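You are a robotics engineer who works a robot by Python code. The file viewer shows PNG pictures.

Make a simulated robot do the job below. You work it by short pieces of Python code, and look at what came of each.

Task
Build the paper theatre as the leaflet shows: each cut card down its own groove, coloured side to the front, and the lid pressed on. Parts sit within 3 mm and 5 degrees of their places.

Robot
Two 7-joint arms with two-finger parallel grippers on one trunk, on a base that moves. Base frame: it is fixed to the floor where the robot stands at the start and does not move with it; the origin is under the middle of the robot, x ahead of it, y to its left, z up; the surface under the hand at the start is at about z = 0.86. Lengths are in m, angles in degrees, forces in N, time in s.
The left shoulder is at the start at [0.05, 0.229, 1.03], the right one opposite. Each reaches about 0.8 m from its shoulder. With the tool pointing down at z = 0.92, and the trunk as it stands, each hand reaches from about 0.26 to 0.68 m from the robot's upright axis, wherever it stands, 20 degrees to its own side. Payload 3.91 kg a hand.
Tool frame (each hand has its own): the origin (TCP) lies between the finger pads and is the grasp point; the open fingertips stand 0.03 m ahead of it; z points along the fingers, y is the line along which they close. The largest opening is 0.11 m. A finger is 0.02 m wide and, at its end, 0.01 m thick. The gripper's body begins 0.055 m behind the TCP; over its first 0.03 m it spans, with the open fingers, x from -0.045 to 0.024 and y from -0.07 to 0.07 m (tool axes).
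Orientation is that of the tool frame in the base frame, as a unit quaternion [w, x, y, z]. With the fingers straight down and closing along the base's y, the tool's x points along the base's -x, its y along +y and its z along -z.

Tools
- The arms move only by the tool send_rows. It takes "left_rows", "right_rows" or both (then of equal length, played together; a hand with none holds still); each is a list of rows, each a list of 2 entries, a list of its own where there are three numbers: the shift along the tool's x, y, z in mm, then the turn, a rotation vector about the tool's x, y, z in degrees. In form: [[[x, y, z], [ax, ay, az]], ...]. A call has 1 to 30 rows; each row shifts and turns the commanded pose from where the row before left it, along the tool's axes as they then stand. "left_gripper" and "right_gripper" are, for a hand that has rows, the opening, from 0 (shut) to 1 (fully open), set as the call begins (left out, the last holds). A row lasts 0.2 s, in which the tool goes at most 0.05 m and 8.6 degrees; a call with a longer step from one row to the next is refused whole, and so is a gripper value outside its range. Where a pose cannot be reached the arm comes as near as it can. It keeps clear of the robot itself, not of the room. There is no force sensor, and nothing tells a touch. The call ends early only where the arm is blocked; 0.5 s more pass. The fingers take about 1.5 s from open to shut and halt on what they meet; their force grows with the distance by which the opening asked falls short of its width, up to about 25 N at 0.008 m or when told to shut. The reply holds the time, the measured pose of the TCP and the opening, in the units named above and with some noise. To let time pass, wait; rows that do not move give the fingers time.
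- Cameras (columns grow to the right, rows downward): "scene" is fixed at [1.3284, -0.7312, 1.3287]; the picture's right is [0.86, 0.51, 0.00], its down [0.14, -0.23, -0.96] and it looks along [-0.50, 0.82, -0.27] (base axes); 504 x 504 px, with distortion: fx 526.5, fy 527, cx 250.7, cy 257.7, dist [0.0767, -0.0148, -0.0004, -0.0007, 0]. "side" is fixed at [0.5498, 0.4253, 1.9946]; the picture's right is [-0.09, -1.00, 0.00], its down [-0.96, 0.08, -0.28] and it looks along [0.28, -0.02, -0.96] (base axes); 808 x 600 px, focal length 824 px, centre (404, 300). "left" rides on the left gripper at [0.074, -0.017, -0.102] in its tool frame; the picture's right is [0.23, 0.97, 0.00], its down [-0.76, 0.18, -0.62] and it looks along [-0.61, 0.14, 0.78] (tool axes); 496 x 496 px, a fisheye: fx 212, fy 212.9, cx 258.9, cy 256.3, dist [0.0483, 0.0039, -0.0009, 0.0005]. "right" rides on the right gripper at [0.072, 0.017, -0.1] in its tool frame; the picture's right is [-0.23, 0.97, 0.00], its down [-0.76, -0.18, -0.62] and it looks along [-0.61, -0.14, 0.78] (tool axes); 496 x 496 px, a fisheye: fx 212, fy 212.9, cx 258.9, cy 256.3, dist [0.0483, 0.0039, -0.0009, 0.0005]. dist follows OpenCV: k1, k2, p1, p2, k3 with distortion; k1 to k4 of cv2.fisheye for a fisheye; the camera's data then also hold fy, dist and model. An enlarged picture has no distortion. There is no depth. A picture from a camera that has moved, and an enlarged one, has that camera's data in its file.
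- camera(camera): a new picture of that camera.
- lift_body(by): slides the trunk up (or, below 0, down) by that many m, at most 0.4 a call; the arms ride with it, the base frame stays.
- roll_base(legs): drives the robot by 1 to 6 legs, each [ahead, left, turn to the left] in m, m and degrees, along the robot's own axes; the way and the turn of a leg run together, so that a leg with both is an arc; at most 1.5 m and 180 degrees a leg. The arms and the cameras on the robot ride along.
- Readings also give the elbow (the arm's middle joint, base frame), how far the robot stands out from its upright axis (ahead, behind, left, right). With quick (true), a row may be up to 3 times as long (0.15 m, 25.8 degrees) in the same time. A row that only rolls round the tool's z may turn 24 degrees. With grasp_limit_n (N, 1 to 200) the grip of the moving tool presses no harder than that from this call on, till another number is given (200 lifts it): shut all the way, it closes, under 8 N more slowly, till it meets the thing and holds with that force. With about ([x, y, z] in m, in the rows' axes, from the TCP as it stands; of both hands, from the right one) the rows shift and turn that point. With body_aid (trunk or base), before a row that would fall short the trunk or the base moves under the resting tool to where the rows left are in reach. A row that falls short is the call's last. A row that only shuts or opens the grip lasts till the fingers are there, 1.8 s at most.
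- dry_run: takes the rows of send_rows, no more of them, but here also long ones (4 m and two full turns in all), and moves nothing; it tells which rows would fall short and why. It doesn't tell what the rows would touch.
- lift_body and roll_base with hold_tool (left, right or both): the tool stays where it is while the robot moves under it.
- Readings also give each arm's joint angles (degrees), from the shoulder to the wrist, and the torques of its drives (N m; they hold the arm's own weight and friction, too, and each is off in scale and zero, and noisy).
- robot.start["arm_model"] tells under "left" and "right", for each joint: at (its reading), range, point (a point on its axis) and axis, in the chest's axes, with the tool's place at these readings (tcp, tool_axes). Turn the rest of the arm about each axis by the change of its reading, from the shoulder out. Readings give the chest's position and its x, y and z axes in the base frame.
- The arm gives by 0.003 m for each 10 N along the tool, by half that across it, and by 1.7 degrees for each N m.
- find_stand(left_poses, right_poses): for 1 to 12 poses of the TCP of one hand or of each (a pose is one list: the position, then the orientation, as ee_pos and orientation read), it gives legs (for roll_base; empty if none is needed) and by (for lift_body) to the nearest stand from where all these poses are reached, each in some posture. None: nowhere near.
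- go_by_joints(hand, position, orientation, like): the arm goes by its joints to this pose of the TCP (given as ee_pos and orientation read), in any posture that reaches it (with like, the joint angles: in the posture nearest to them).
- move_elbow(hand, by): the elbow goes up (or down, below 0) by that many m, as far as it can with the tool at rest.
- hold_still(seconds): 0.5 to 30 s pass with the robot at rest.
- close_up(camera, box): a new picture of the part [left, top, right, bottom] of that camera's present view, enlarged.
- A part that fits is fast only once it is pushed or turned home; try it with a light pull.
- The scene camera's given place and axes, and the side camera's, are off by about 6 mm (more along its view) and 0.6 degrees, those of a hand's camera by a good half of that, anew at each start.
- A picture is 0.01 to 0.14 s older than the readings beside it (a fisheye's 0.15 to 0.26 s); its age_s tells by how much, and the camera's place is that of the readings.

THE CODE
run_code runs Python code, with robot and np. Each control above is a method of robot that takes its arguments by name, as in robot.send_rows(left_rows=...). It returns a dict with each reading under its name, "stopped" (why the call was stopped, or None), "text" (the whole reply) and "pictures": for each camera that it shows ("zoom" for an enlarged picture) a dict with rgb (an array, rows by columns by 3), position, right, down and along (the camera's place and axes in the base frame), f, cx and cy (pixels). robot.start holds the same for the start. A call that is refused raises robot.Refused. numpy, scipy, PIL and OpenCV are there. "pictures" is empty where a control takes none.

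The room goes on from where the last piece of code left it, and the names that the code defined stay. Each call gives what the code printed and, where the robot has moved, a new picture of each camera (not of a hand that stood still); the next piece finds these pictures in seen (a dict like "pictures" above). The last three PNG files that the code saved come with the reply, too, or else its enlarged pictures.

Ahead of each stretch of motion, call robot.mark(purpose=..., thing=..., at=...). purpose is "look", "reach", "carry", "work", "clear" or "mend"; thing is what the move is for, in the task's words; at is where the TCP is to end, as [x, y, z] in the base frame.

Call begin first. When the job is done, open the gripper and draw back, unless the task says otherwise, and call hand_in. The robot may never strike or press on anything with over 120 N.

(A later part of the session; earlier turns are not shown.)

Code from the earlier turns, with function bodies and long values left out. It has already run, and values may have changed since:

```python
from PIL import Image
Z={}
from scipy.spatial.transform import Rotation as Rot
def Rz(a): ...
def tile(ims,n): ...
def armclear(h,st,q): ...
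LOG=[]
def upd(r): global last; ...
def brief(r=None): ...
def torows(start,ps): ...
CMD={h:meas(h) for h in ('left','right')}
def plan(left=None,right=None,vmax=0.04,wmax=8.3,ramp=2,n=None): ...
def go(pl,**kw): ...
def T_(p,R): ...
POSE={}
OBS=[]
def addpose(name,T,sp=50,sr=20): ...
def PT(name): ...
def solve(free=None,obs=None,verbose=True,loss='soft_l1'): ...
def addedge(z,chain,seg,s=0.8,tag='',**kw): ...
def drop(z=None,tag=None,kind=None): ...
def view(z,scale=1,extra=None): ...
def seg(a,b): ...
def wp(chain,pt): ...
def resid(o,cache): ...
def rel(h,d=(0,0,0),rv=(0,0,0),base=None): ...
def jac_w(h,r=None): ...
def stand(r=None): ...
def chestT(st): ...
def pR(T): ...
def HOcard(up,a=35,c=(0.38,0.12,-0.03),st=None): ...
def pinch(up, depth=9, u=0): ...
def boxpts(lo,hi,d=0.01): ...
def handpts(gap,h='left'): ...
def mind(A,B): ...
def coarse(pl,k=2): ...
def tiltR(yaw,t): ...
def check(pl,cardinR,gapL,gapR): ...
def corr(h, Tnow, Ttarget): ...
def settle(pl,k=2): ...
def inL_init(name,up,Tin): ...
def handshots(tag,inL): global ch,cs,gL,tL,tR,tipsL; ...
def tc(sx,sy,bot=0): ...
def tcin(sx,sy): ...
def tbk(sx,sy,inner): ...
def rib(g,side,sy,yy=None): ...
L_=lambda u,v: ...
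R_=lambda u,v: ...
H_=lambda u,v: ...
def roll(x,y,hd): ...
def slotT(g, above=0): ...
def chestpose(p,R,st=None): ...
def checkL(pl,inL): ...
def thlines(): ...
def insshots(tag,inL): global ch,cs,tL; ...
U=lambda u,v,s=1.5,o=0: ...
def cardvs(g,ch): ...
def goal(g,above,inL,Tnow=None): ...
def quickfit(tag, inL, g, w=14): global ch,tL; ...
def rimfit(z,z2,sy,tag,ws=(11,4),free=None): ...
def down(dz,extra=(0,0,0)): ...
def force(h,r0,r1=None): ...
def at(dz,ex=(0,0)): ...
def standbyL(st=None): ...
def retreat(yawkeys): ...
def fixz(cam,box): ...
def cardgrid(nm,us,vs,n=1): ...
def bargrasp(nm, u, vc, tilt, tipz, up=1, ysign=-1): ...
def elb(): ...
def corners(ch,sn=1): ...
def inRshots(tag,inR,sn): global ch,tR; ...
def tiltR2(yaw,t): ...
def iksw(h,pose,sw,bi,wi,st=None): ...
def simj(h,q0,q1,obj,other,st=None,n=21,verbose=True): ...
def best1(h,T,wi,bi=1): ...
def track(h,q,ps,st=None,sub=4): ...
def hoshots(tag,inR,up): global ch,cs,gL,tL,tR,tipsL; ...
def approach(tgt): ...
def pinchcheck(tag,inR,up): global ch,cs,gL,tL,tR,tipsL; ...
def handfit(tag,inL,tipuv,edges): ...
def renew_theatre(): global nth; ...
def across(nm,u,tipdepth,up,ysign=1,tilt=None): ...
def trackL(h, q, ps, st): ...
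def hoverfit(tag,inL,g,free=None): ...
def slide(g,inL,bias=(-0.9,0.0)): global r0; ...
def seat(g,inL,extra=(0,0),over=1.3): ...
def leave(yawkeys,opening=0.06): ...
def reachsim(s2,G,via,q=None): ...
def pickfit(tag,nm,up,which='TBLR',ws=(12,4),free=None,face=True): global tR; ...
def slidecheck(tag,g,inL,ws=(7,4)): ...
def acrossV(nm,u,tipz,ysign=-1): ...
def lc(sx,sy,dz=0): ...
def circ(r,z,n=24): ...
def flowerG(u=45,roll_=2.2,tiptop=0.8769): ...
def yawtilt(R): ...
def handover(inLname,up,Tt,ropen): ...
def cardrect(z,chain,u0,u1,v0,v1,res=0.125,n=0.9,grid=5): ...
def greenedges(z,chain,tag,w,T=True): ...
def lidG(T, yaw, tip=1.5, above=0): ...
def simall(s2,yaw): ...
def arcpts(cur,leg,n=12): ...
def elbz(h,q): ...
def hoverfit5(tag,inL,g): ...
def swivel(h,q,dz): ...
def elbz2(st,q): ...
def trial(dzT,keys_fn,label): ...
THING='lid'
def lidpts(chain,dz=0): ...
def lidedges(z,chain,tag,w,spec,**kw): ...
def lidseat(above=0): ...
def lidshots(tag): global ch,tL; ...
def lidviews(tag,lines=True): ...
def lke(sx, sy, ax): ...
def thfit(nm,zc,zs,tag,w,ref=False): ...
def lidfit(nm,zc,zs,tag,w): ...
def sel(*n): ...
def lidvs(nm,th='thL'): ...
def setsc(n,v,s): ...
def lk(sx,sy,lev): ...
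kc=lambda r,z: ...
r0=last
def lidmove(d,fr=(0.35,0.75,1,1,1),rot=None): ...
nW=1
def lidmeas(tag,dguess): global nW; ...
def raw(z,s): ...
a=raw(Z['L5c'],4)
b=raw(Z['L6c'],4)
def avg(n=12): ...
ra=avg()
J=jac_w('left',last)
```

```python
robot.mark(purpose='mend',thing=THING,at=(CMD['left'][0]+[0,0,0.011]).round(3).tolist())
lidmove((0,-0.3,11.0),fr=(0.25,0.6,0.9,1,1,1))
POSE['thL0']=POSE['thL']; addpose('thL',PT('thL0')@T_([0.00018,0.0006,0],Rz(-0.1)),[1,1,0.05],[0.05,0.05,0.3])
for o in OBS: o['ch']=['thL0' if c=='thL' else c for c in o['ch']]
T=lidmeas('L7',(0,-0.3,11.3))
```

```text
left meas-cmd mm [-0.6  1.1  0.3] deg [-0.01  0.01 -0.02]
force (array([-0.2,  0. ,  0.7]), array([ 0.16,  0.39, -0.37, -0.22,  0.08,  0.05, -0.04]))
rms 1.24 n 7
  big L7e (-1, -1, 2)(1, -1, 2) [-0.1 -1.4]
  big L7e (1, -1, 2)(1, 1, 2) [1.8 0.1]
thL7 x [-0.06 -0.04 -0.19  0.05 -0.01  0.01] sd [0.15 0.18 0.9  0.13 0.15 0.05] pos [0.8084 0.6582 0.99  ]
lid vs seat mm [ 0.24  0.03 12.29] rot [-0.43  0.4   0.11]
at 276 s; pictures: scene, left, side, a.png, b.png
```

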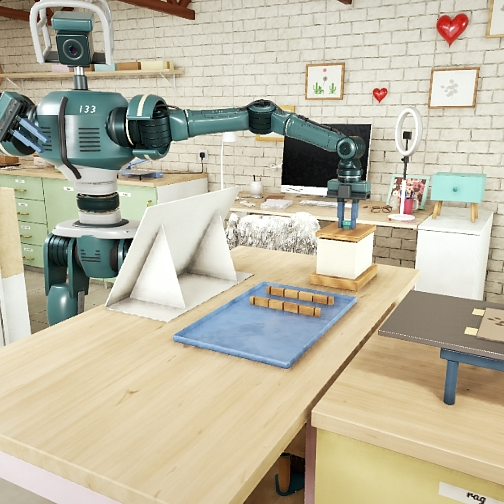

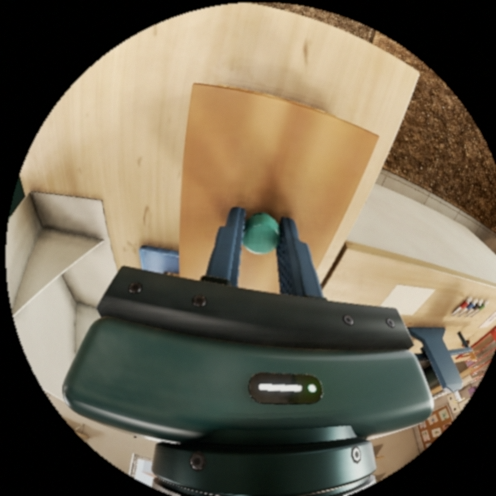

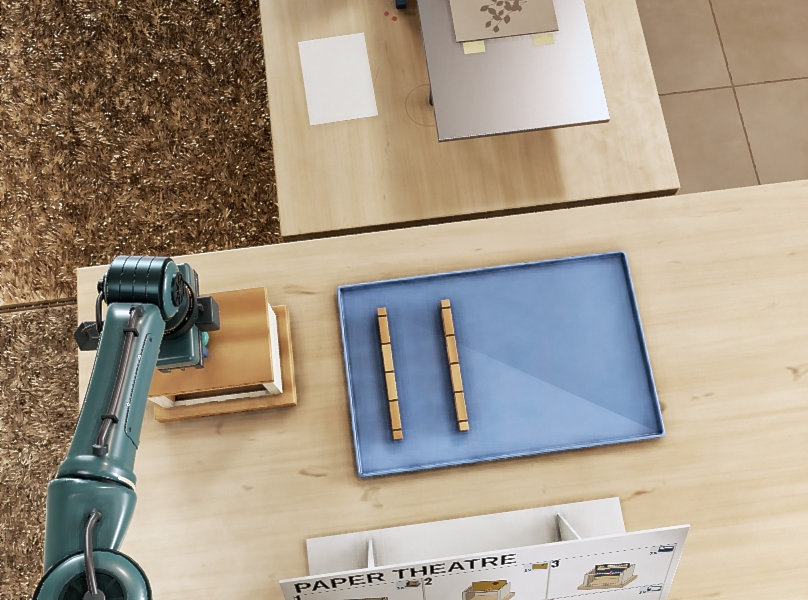

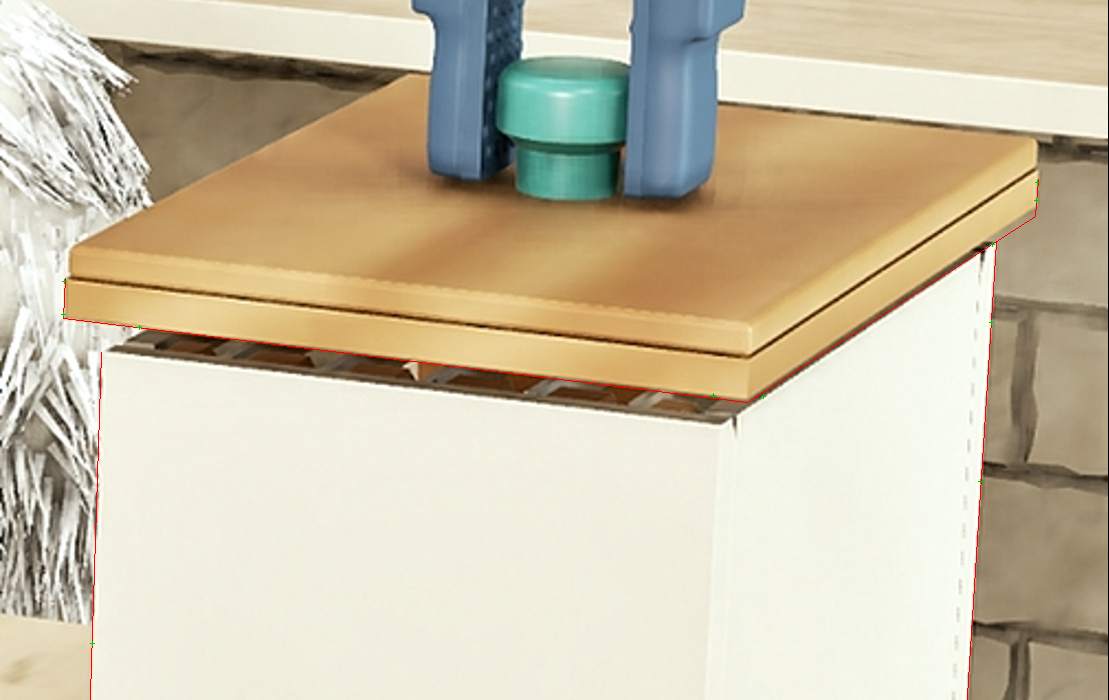

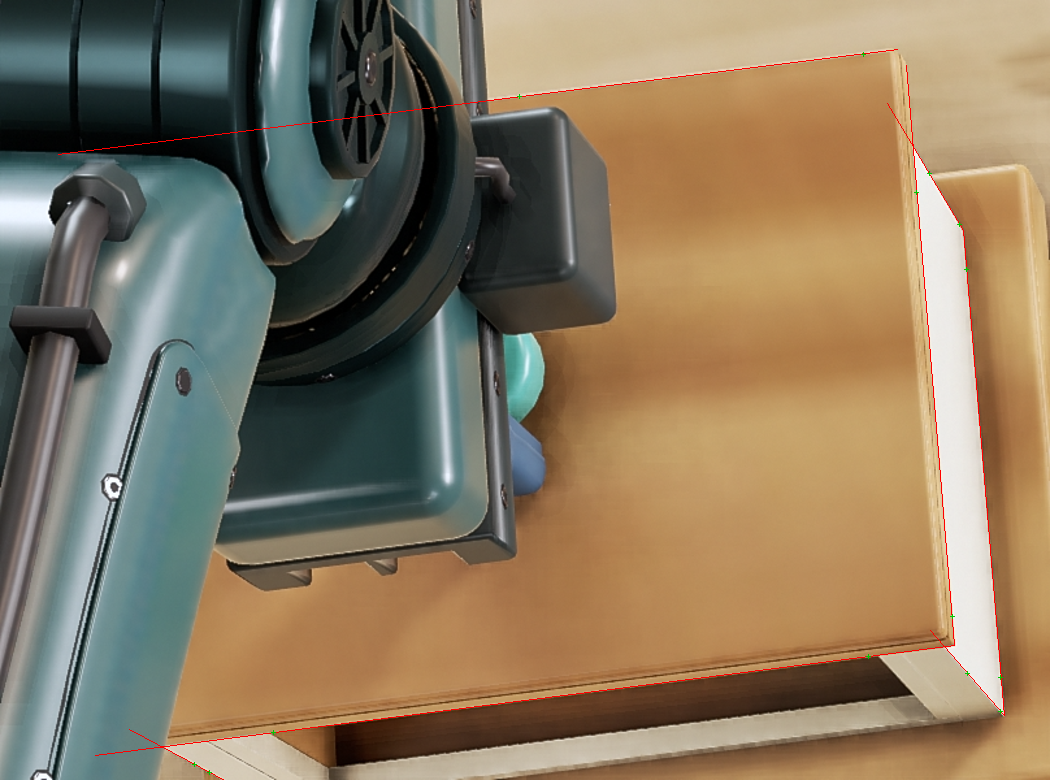

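```python
nm='lidW%d'%nW; zc=Z['L7c']
drop(tag='L7e (1, -1, 2)(1, 1, 2)'); drop(tag='L7e (-1, -1, 2)(1, -1, 2)')
addedge(zc,[nm],seg(lk(1,-1,2),lk(1,1,2)),w=6,t0=0.05,t1=0.9,tag='L7e b',s=0.5,chan=[1,0,-1]); addedge(zc,[nm],seg(lk(-1,-1,2),lk(1,-1,2)),w=4,t0=0.1,t1=0.95,tag='L7e b',s=0.5,chan=[1,0,-1])
solve(free=[nm],obs=sel(nm)); T=lidvs(nm)
r0=last; d=T[:3,3]*1e3
robot.mark(purpose='work',thing=THING,at=(CMD['left'][0]-[0,0,T[2,3]]).round(3).tolist())
lidmove((-0.5*d[0],-0.5*d[1],-d[2]-0.3),fr=(0.15,0.35,0.55,0.75,0.9,1,1,1))
T=lidmeas('L8',(-0.5*d[0],-0.5*d[1],-d[2]+1.0))
if T[2,3]<0.002 and np.abs(Rot.from_matrix(T[:3,:3]).as_rotvec(degrees=True)).max()<0.6:
    zneutral=CMD['left'][0][2]
    lidmove((0,0,-13.0),fr=(0.25,0.5,0.75,0.92,1,1,1,1)); brief()
    T=lidmeas('L9',(0,0,-T[2,3]*1e3))
```

```text
rms 0.31 n 7
lid vs seat mm [ 0.08 -0.05 12.96] rot [-0.02  0.19  0.13]
left meas-cmd mm [ 0.6 -0.1  1.5] deg [-0.09 -0.07 -0.02]
force (array([-0.1,  0.5,  2.5]), array([ 0.17, -1.02, -0.47,  0.18,  0.08,  0.01, -0.02]))
rms 0.97 n 7
  big L8e v [-0.2  2.4]
thL8 x [-0.06 -0.05 -0.18  0.05 -0.    0.01] sd [0.15 0.18 0.9  0.13 0.15 0.05] pos [0.8084 0.6582 0.99  ]
lid vs seat mm [ 0.3  -0.24  1.07] rot [0.01 0.03 0.07]
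left meas-cmd mm [-0.7  0.5 11.9] deg [-0.09 -0.07  0.3 ]
force (array([ 0.4,  1.2, 26.4]), array([ 0.49, -4.57, -5.83,  3.  ,  0.19, -0.09, -0.03]))
t 279.7 stopped None base [0.0599, 0.4338, -69.7] chest [0.0573, 0.4321, 1.2822]
left [0.8088, 0.6584, 1.0273] [0.002, 0.69, 0.724, 0.0] gap 0.025 
   q [76.6, 115.4, -104.8, 56.0, 110.8, -71.2, -81.1] elbow [0.5259, 0.6732, 1.3022] tq [-2.69, 0.8, -0.63, 1.11, 0.17, 0.01, 0.04]
right [0.2227, 0.1136, 1.2618] [-0.367, 0.734, -0.512, 0.254] gap 0.0181 
   q [102.9, 37.2, -85.4, 119.1, -66.6, 43.3, 80.0] elbow [-0.211, 0.0117, 1.3422] tq [11.39, -0.06, 6.27, -2.01, 0.11, -0.79, 0.0]
rms 0.45 n 7
thL9 x [-0.05 -0.06 -0.21  0.06 -0.    0.  ] sd [0.15 0.18 0.9  0.14 0.15 0.05] pos [0.8084 0.6582 0.99  ]
lid vs seat mm [-0.08 -0.08 -0.11] rot [ 0.02 -0.01  0.11]
at 280 s; pictures: scene, left, side, a.png, b.png
```

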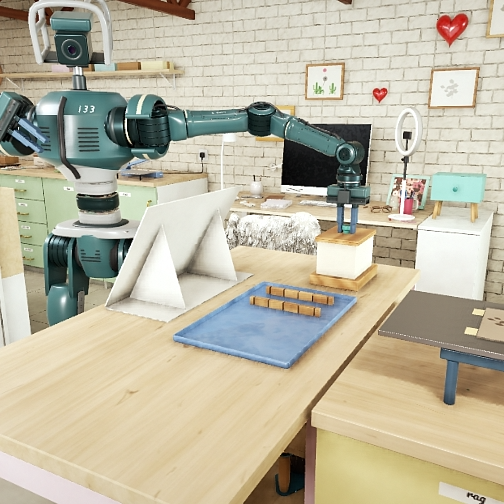

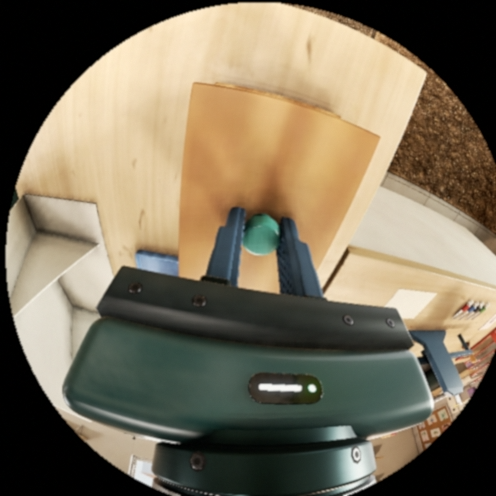

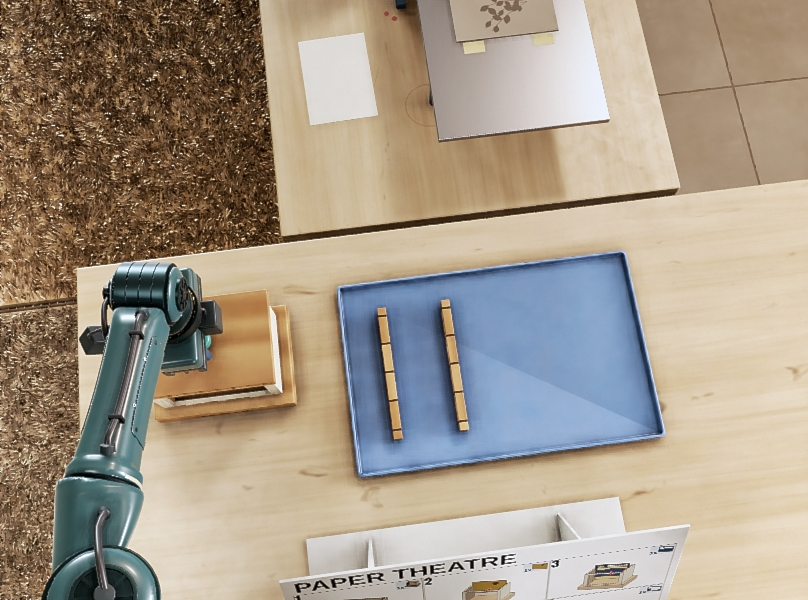

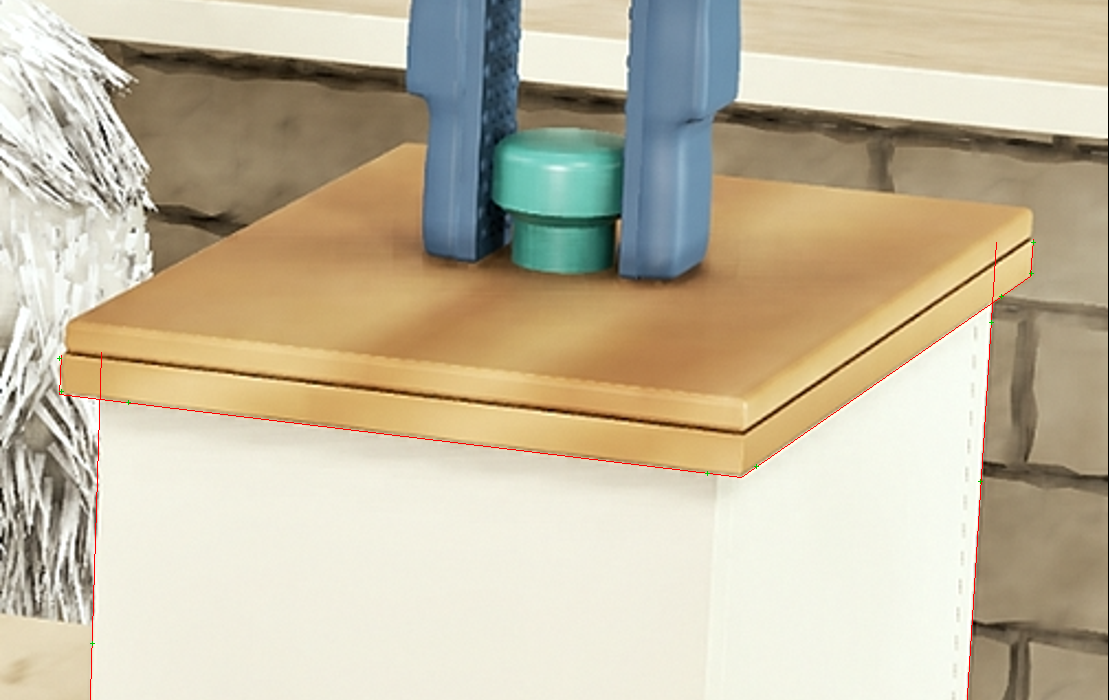

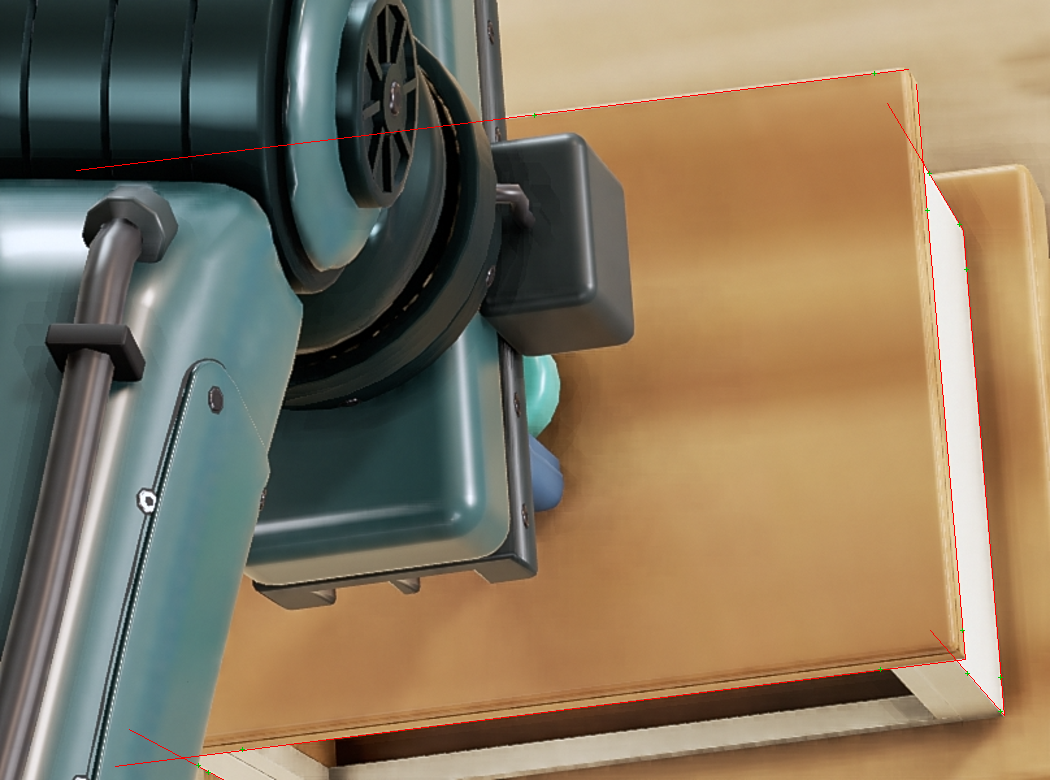

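```python
p,R=CMD['left']
go({'left':[(p+np.array([0,0,-3.5*f])*1e-3,R) for f in (0.4,0.8,1,1,1)]},left_gripper=0.0,grasp_limit_n=2.5); brief(); print('force',force('left',r0))
T=lidmeas('L10',(0,0,0))
def tipgap(tags):
    ims=[raw(Z[t+'c'],4).crop((700,450,1380,950)) for t in tags]; tile(ims,len(ims)).save('c.png')
tipgap(['L7','L9','L10'])
print('cmd z rel. L8',(CMD['left'][0][2]-zneutral)*1e3)
```

```text
left meas-cmd mm [-0.5  0.5 15.3] deg [ 0.16 -0.31  0.46]
t 280.8 stopped None base [0.0599, 0.4338, -69.7] chest [0.0577, 0.4315, 1.2815]
left [0.809, 0.6584, 1.0272] [0.002, 0.689, 0.725, 0.003] gap 0.025 
   q [76.6, 115.1, -105.0, 55.7, 110.8, -71.2, -81.1] elbow [0.5233, 0.6703, 1.3023] tq [-2.34, 0.21, -3.31, 2.03, 0.3, -0.48, 0.09]
right [0.2224, 0.1125, 1.2632] [-0.368, 0.733, -0.512, 0.255] gap 0.0181 
   q [102.9, 37.2, -85.4, 119.1, -66.7, 43.3, 80.0] elbow [-0.211, 0.0117, 1.3422] tq [10.85, 0.03, 6.28, -1.9, 0.11, -0.82, 0.0]
force (array([ 3. ,  1.3, 35.1]), array([ 0.84, -5.16, -8.51,  3.92,  0.32, -0.58,  0.02]))
rms 0.46 n 7
  no edge L10t (-1, 1, 0)(-1, 1, 1)
thL10 x [-0.03 -0.09 -0.22  0.08  0.   -0.  ] sd [0.16 0.19 0.9  0.14 0.15 0.05] pos [0.8084 0.6581 0.9899]
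lid vs seat mm [-0.08 -0.08 -0.12] rot [ 0.02 -0.02  0.11]
cmd z rel. L8 -16.499999999999957
at 281 s; pictures: scene, side, a.png, b.png
```

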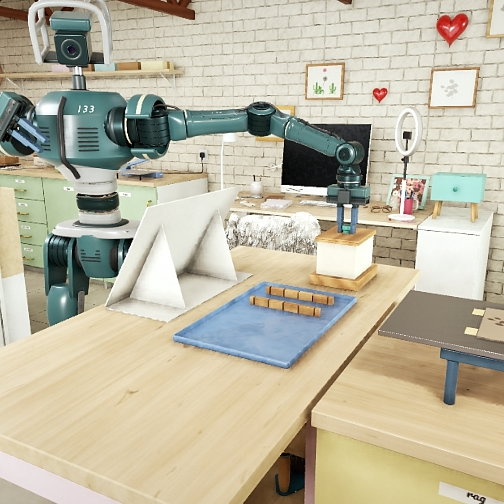

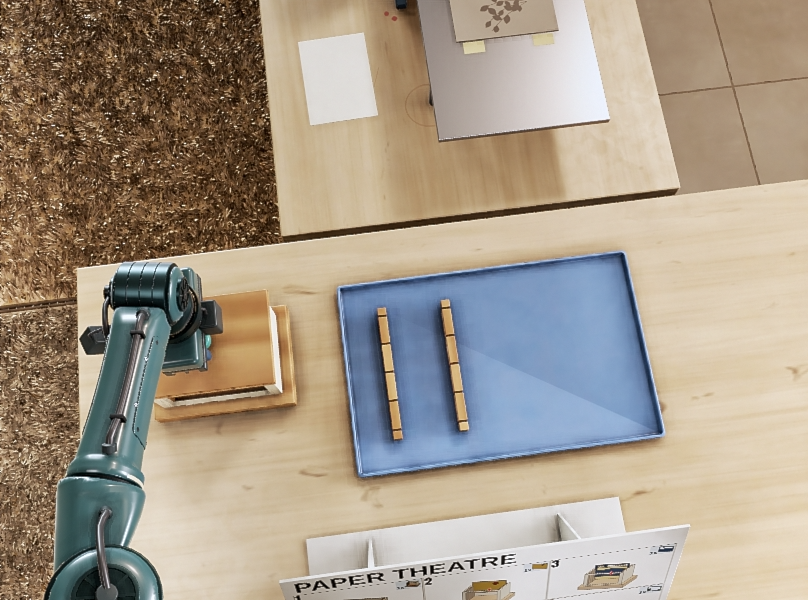

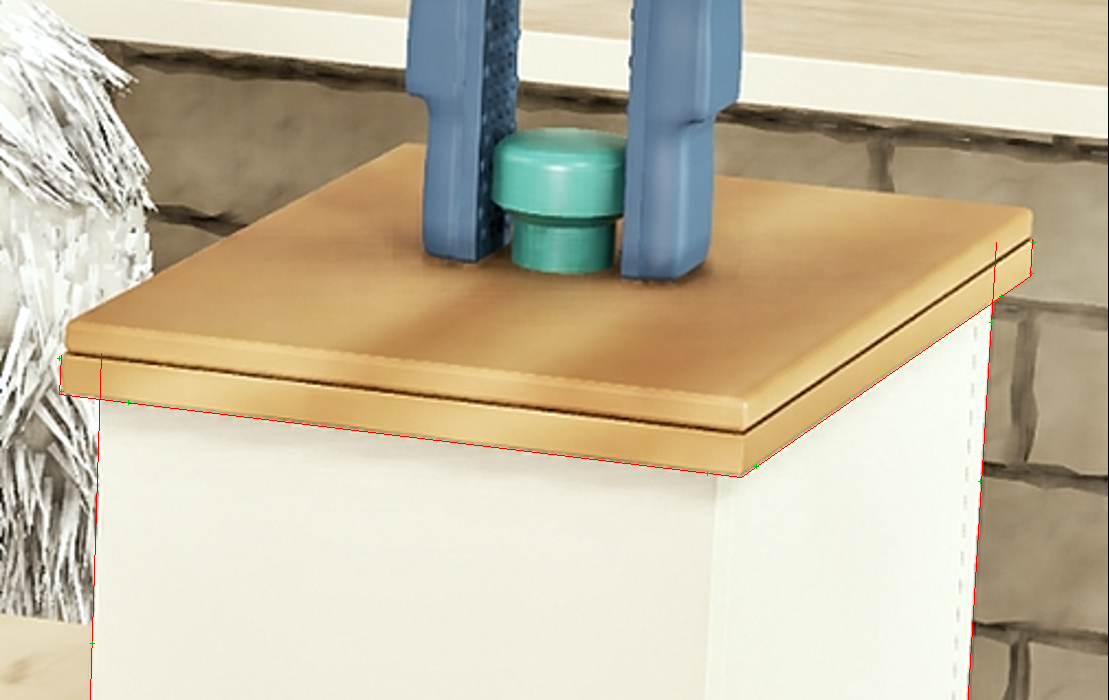

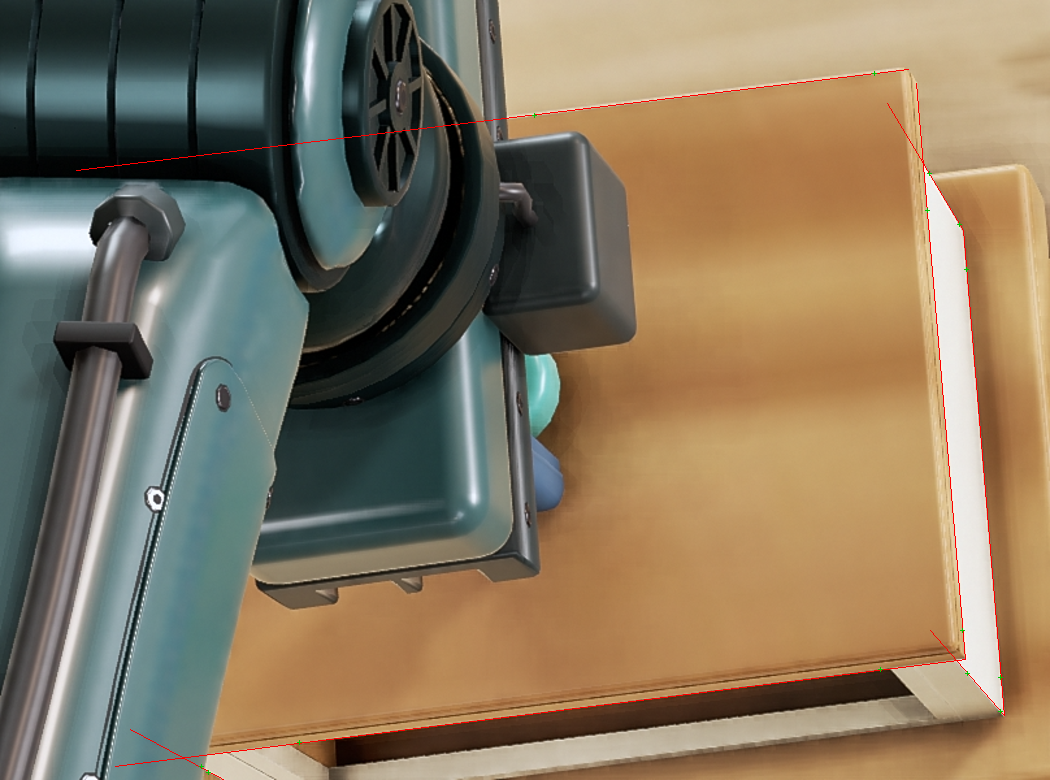

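```python
lidmove((0,0,15.85),fr=(0.25,0.5,0.72,0.87,0.95,1,1,1)); brief()
T=lidmeas('L11',(0,0,0))
tipgap(['L10','L11'])
```

```text
left meas-cmd mm [ 0.1 -0.3  1.3] deg [ 0.15  0.18 -0.19]
force (array([-0.6, -0. , -0.2]), array([ 0.02, -0.3 ,  0.11, -0.37,  0.  ,  0.11, -0.03]))
t 282.5 stopped None base [0.0599, 0.4338, -69.7] chest [0.0615, 0.433, 1.2827]
left [0.8096, 0.6576, 1.0291] [-0.001, 0.693, 0.721, 0.0] gap 0.0261 
   q [75.8, 116.0, -103.4, 57.3, 110.1, -71.8, -80.6] elbow [0.5217, 0.675, 1.3049] tq [-3.16, 5.07, 5.31, -2.26, -0.02, 0.21, 0.04]
right [0.2262, 0.1138, 1.2624] [-0.367, 0.734, -0.513, 0.254] gap 0.0181 
   q [103.0, 37.2, -85.3, 119.0, -66.5, 43.4, 80.0] elbow [-0.2112, 0.0072, 1.3408] tq [10.56, 0.18, 6.14, -1.75, 0.06, -0.84, 0.0]
rms 0.46 n 7
thL11 x [-0.06 -0.04 -0.21  0.05 -0.01  0.01] sd [0.15 0.18 0.9  0.13 0.15 0.05] pos [0.8084 0.6582 0.99  ]
lid vs seat mm [-0.07 -0.08 -0.11] rot [ 0.02 -0.02  0.11]
at 283 s; pictures: scene, right, side, a.png, b.png, c.png
```

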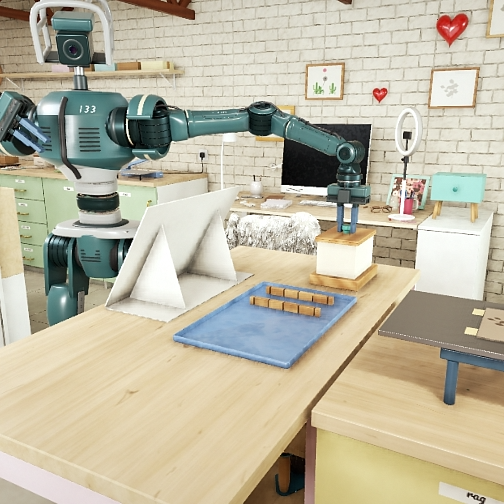

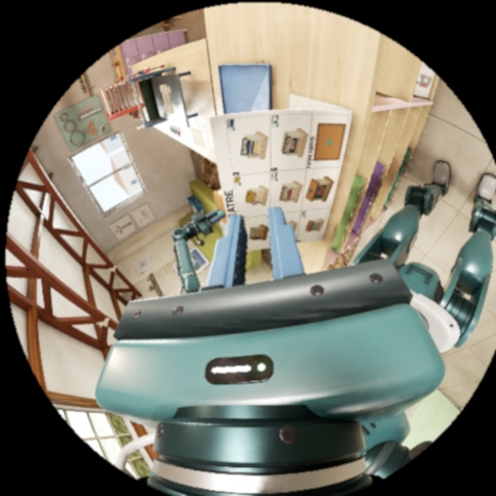

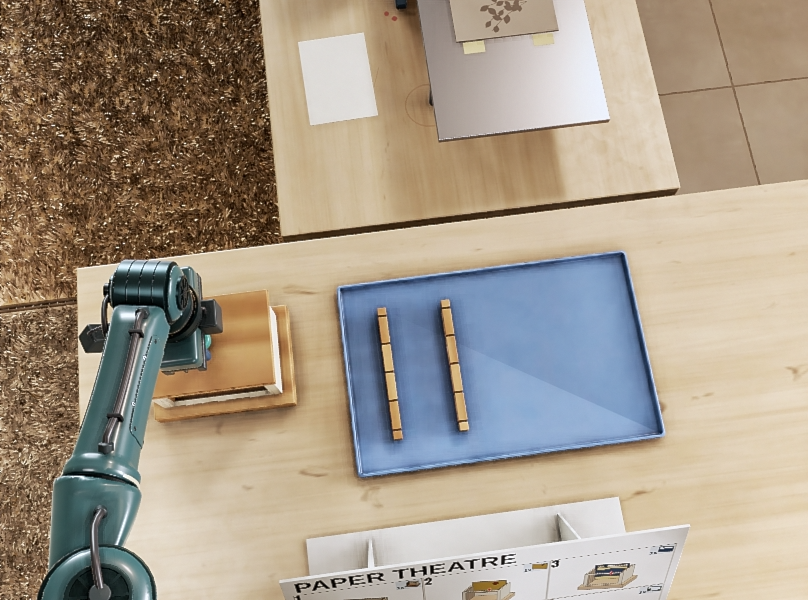

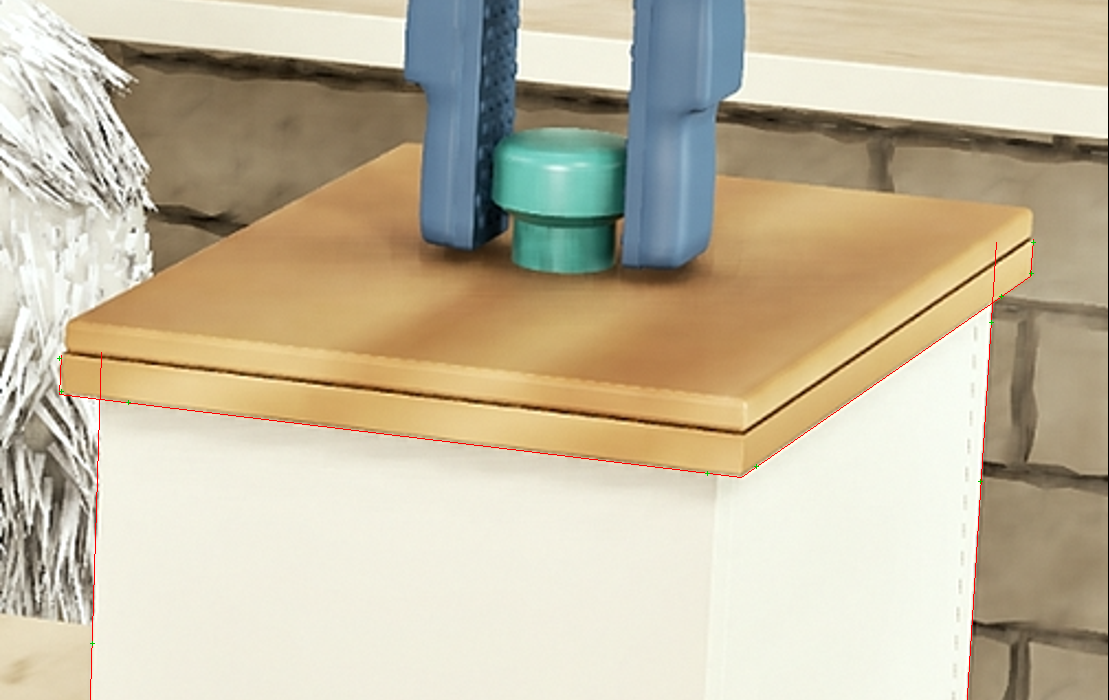

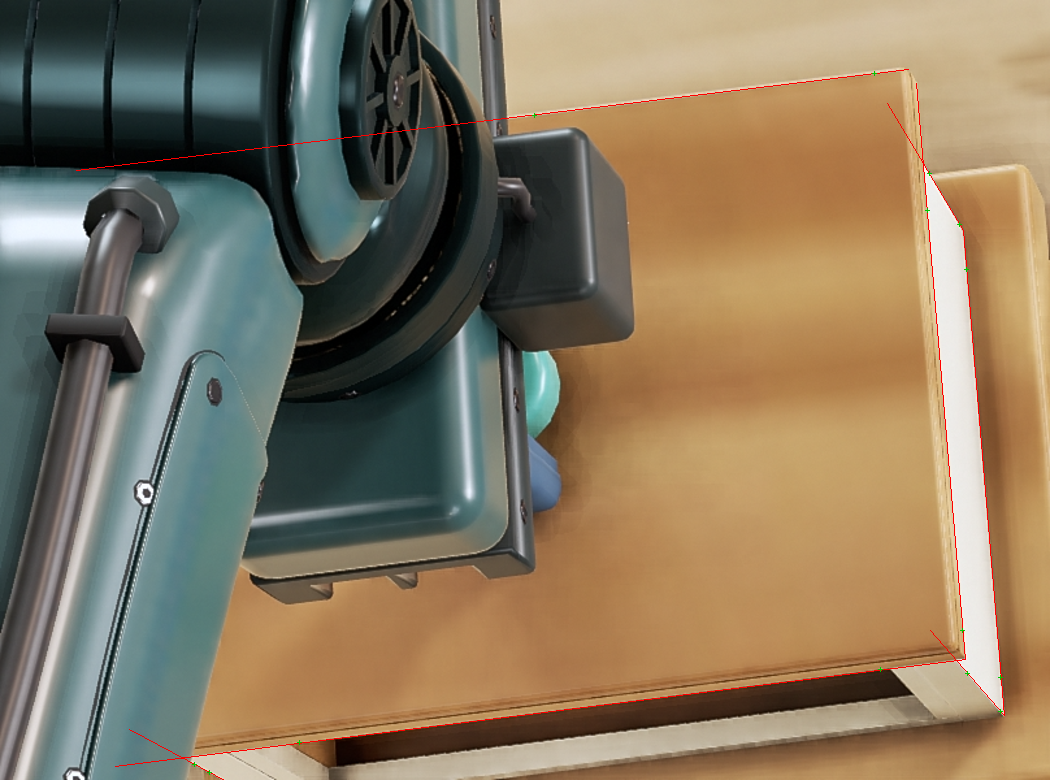

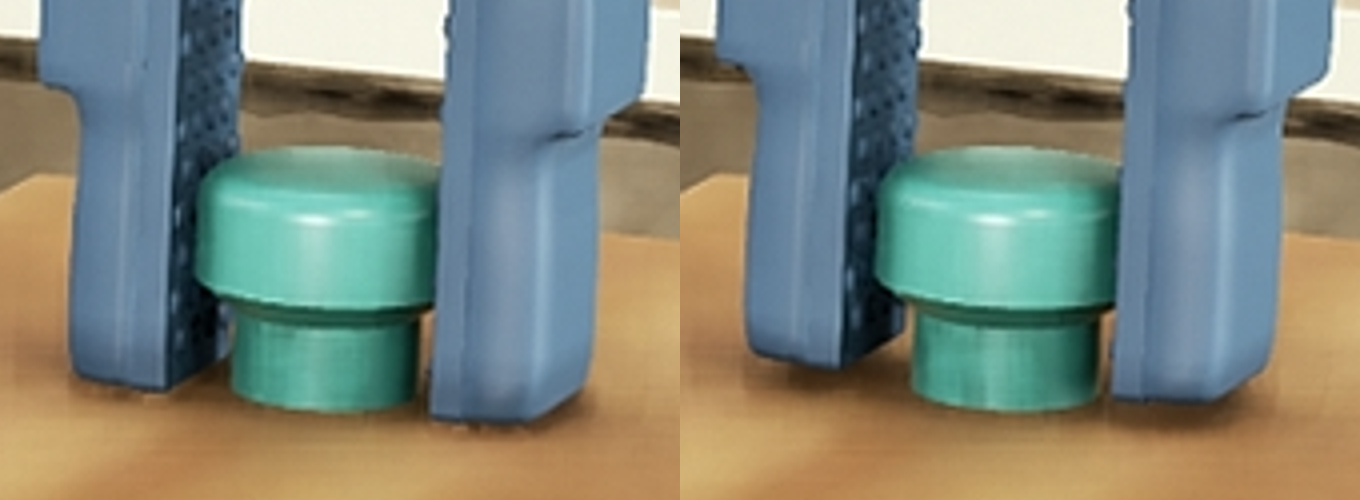

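```python
r1=last
lidmove((0,0,3.0),fr=(0.35,0.7,1,1,1)); brief(); print(force('left',r1))
T=lidmeas('L12',(0,0,0))
tipgap(['L11','L12'])
```

```text
left meas-cmd mm [0.3 0.1 0.5] deg [ 0.15  0.01 -0.19]
force (array([-0.7, -0.1, -0.8]), array([ 0.28, -0.06,  0.25, -0.39, -0.04,  0.12, -0.01]))
t 283.6 stopped None base [0.0599, 0.4338, -69.7] chest [0.0615, 0.433, 1.2827]
left [0.8098, 0.658, 1.0313] [0.0, 0.693, 0.721, 0.001] gap 0.0258 
   q [75.5, 116.2, -102.7, 57.4, 109.9, -72.2, -80.5] elbow [0.5227, 0.6733, 1.3057] tq [-2.9, 5.31, 5.45, -2.28, -0.06, 0.22, 0.06]
right [0.2262, 0.1137, 1.2621] [-0.367, 0.734, -0.513, 0.254] gap 0.0181 
   q [103.0, 37.2, -85.3, 119.0, -66.6, 43.3, 80.0] elbow [-0.2112, 0.0072, 1.3408] tq [10.91, 0.2, 6.14, -1.87, 0.07, -0.8, 0.01]
(array([-0.1, -0.1, -0.6]), array([ 0.26,  0.24,  0.14, -0.02, -0.04,  0.01,  0.02]))
rms 0.46 n 7
thL12 x [-0.06 -0.05 -0.19  0.05 -0.01  0.01] sd [0.15 0.18 0.9  0.13 0.15 0.05] pos [0.8084 0.6582 0.99  ]
lid vs seat mm [-0.07 -0.08 -0.11] rot [ 0.02 -0.01  0.11]
at 284 s; pictures: scene, side, a.png, b.png, c.png
```

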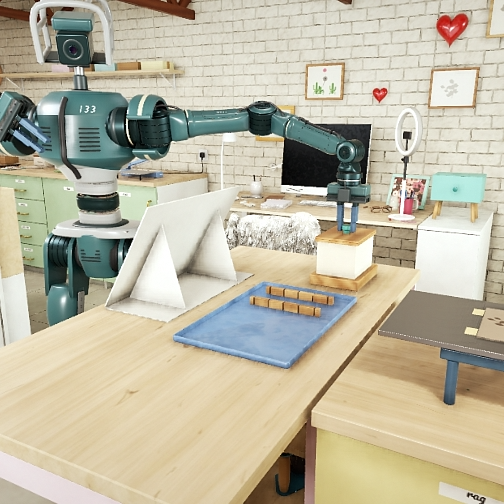

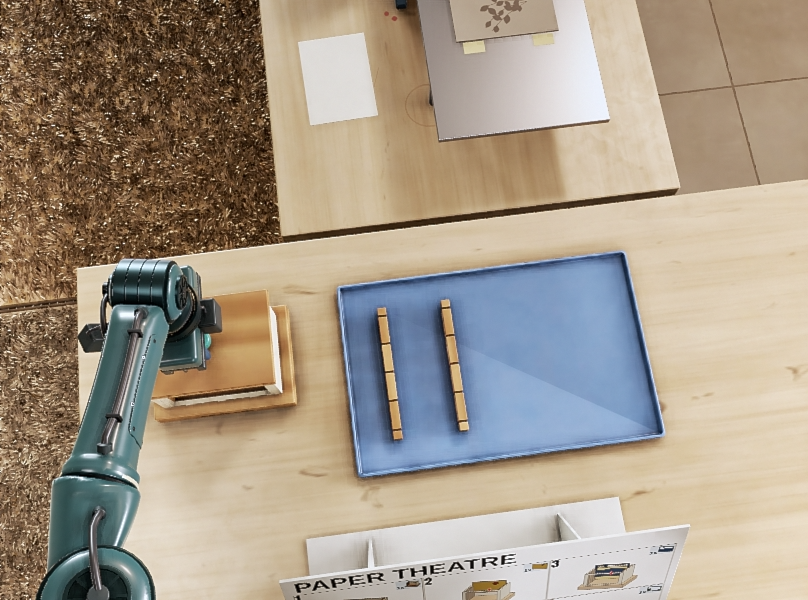

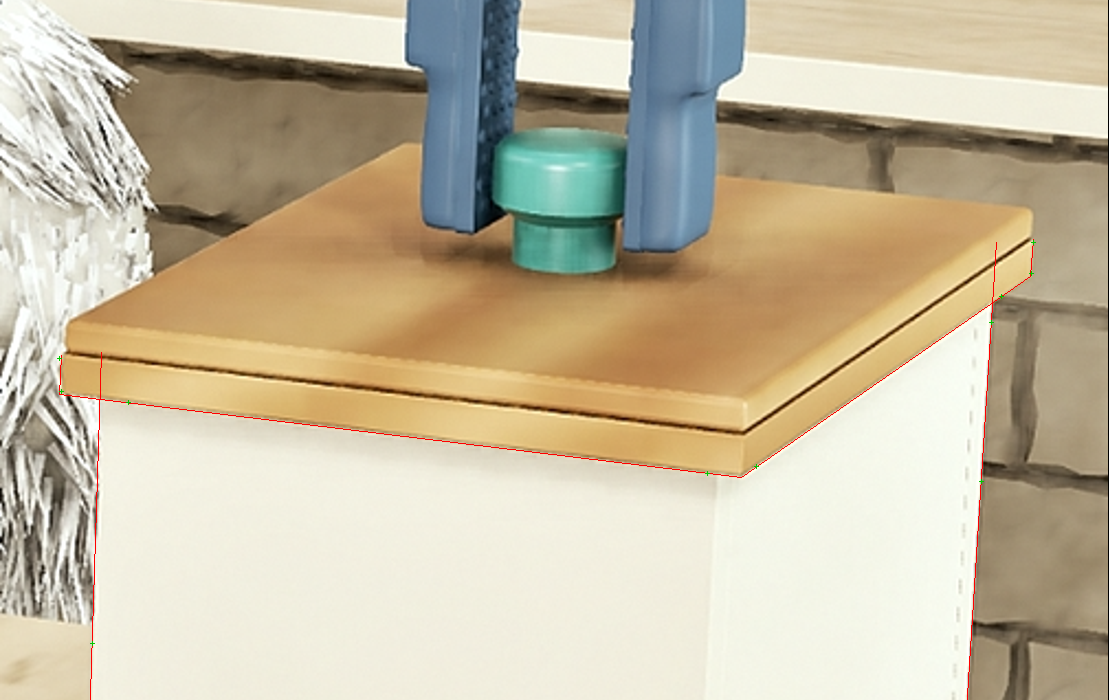

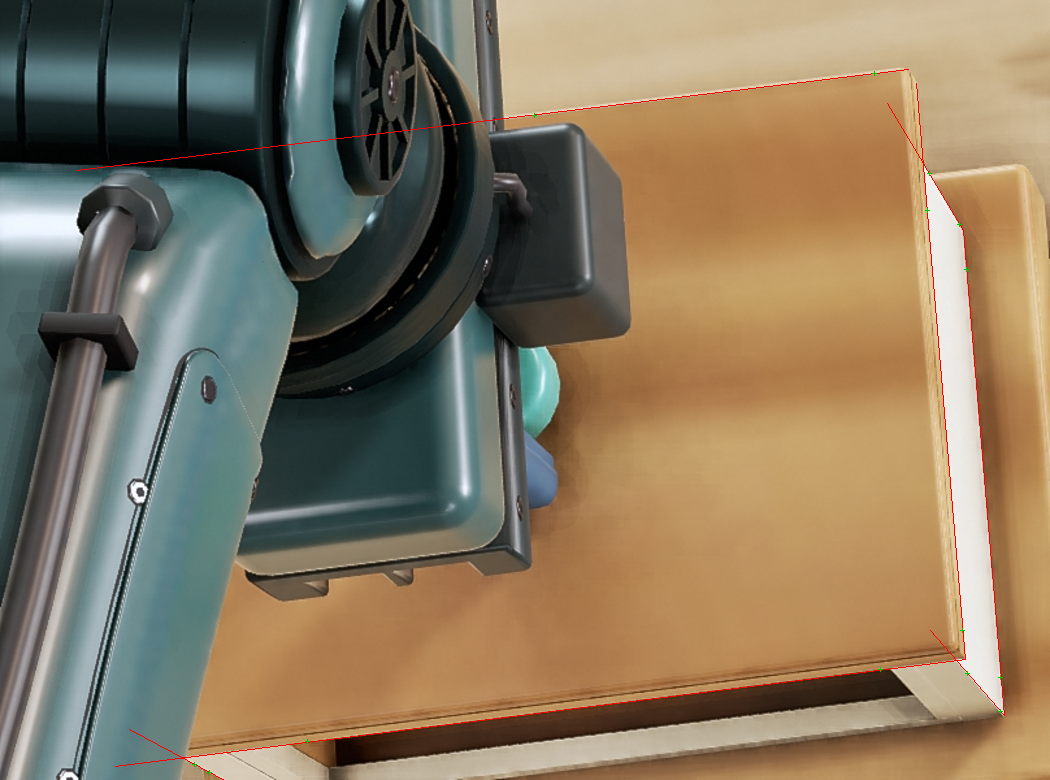

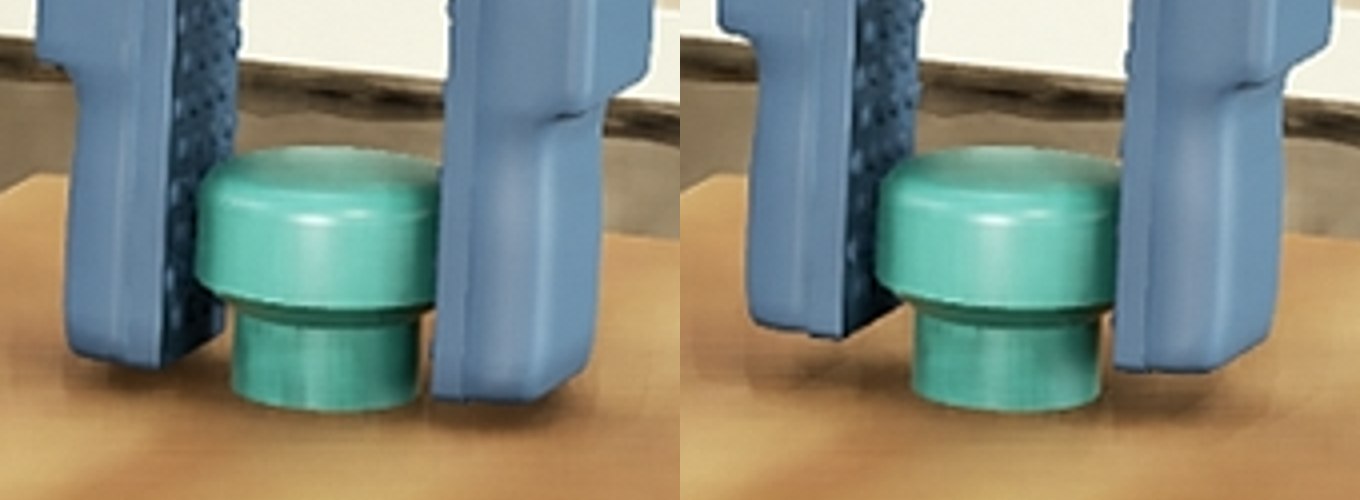

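```python
p0,R0=CMD['left']
tgt=np.array([0.735,0.60,1.17])
pl=plan(left=[(p0+[0,0,0.05],R0),(tgt,R0)],vmax=0.035)
pl={'left':[CMD['left']]*2+pl['left']}
pl=settle(pl,1)
st=stand()
Qs,err=trackL('left',last['left_joint angles'],pl['left'],st)
print(len(pl['left']),err,Qs[-1].round(0),[round(armclear('left',st,q),3) for q in Qs])
for p,R in pl['left']: print(p.round(3))
print(robot.dry_run(left_rows=torows(CMD['left'],pl['left']))['text'][:600])
```

```text
11 5.928993113118223e-07 [ 64. 133. -75.  88. 108. -86. -62.] [np.float64(0.137), np.float64(0.137), np.float64(0.14), np.float64(0.146), np.float64(0.154), np.float64(0.166), np.float64(0.177), np.float64(0.173), np.float64(0.157), np.float64(0.149), np.float64(0.149)]
[0.81  0.658 1.031]
[0.81  0.658 1.031]
[0.81  0.658 1.041]
[0.81  0.658 1.062]
[0.808 0.657 1.093]
[0.797 0.648 1.12 ]
[0.779 0.634 1.141]
[0.758 0.618 1.158]
[0.743 0.606 1.166]
[0.735 0.6   1.17 ]
[0.735 0.6   1.17 ]
every row is in reach
at 284 s; pictures: scene, side
```

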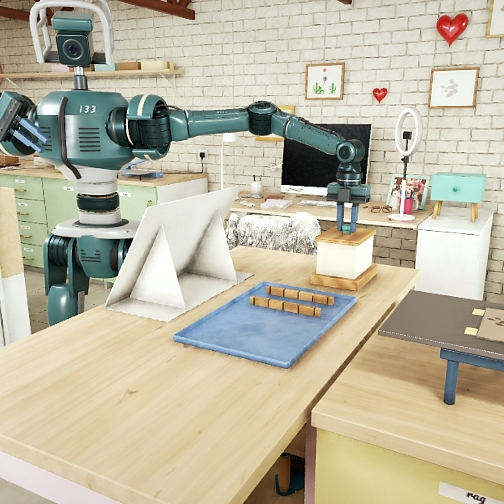

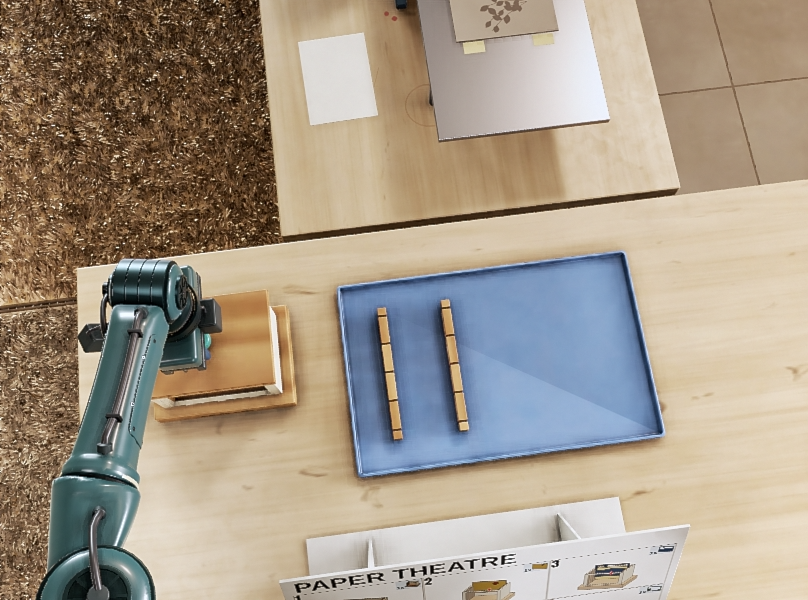

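```python
robot.mark(purpose='clear',thing='lid',at=[float(v) for v in tgt])
r=go(pl,left_gripper=0.5)
brief()
```

```text
left meas-cmd mm [-0.2 -2.8  0.8] deg [ 0.15  0.01 -0.19]
t 286.5 stopped None base [0.0599, 0.4338, -69.7] chest [0.0613, 0.4329, 1.2827]
left [0.7348, 0.5972, 1.1708] [0.0, 0.693, 0.721, 0.001] gap 0.0548 
   q [64.3, 132.9, -74.6, 87.4, 107.1, -86.9, -61.4] elbow [0.4559, 0.7144, 1.3738] tq [-3.2, 6.04, 6.05, -2.19, 0.08, -0.04, -0.04]
right [0.226, 0.1137, 1.2619] [-0.367, 0.734, -0.513, 0.254] gap 0.0181 
   q [103.0, 37.2, -85.3, 119.0, -66.6, 43.3, 80.0] elbow [-0.2143, 0.0104, 1.3445] tq [10.99, 0.45, 6.27, -1.77, 0.08, -0.81, 0.0]
at 287 s; pictures: scene, left, side
```

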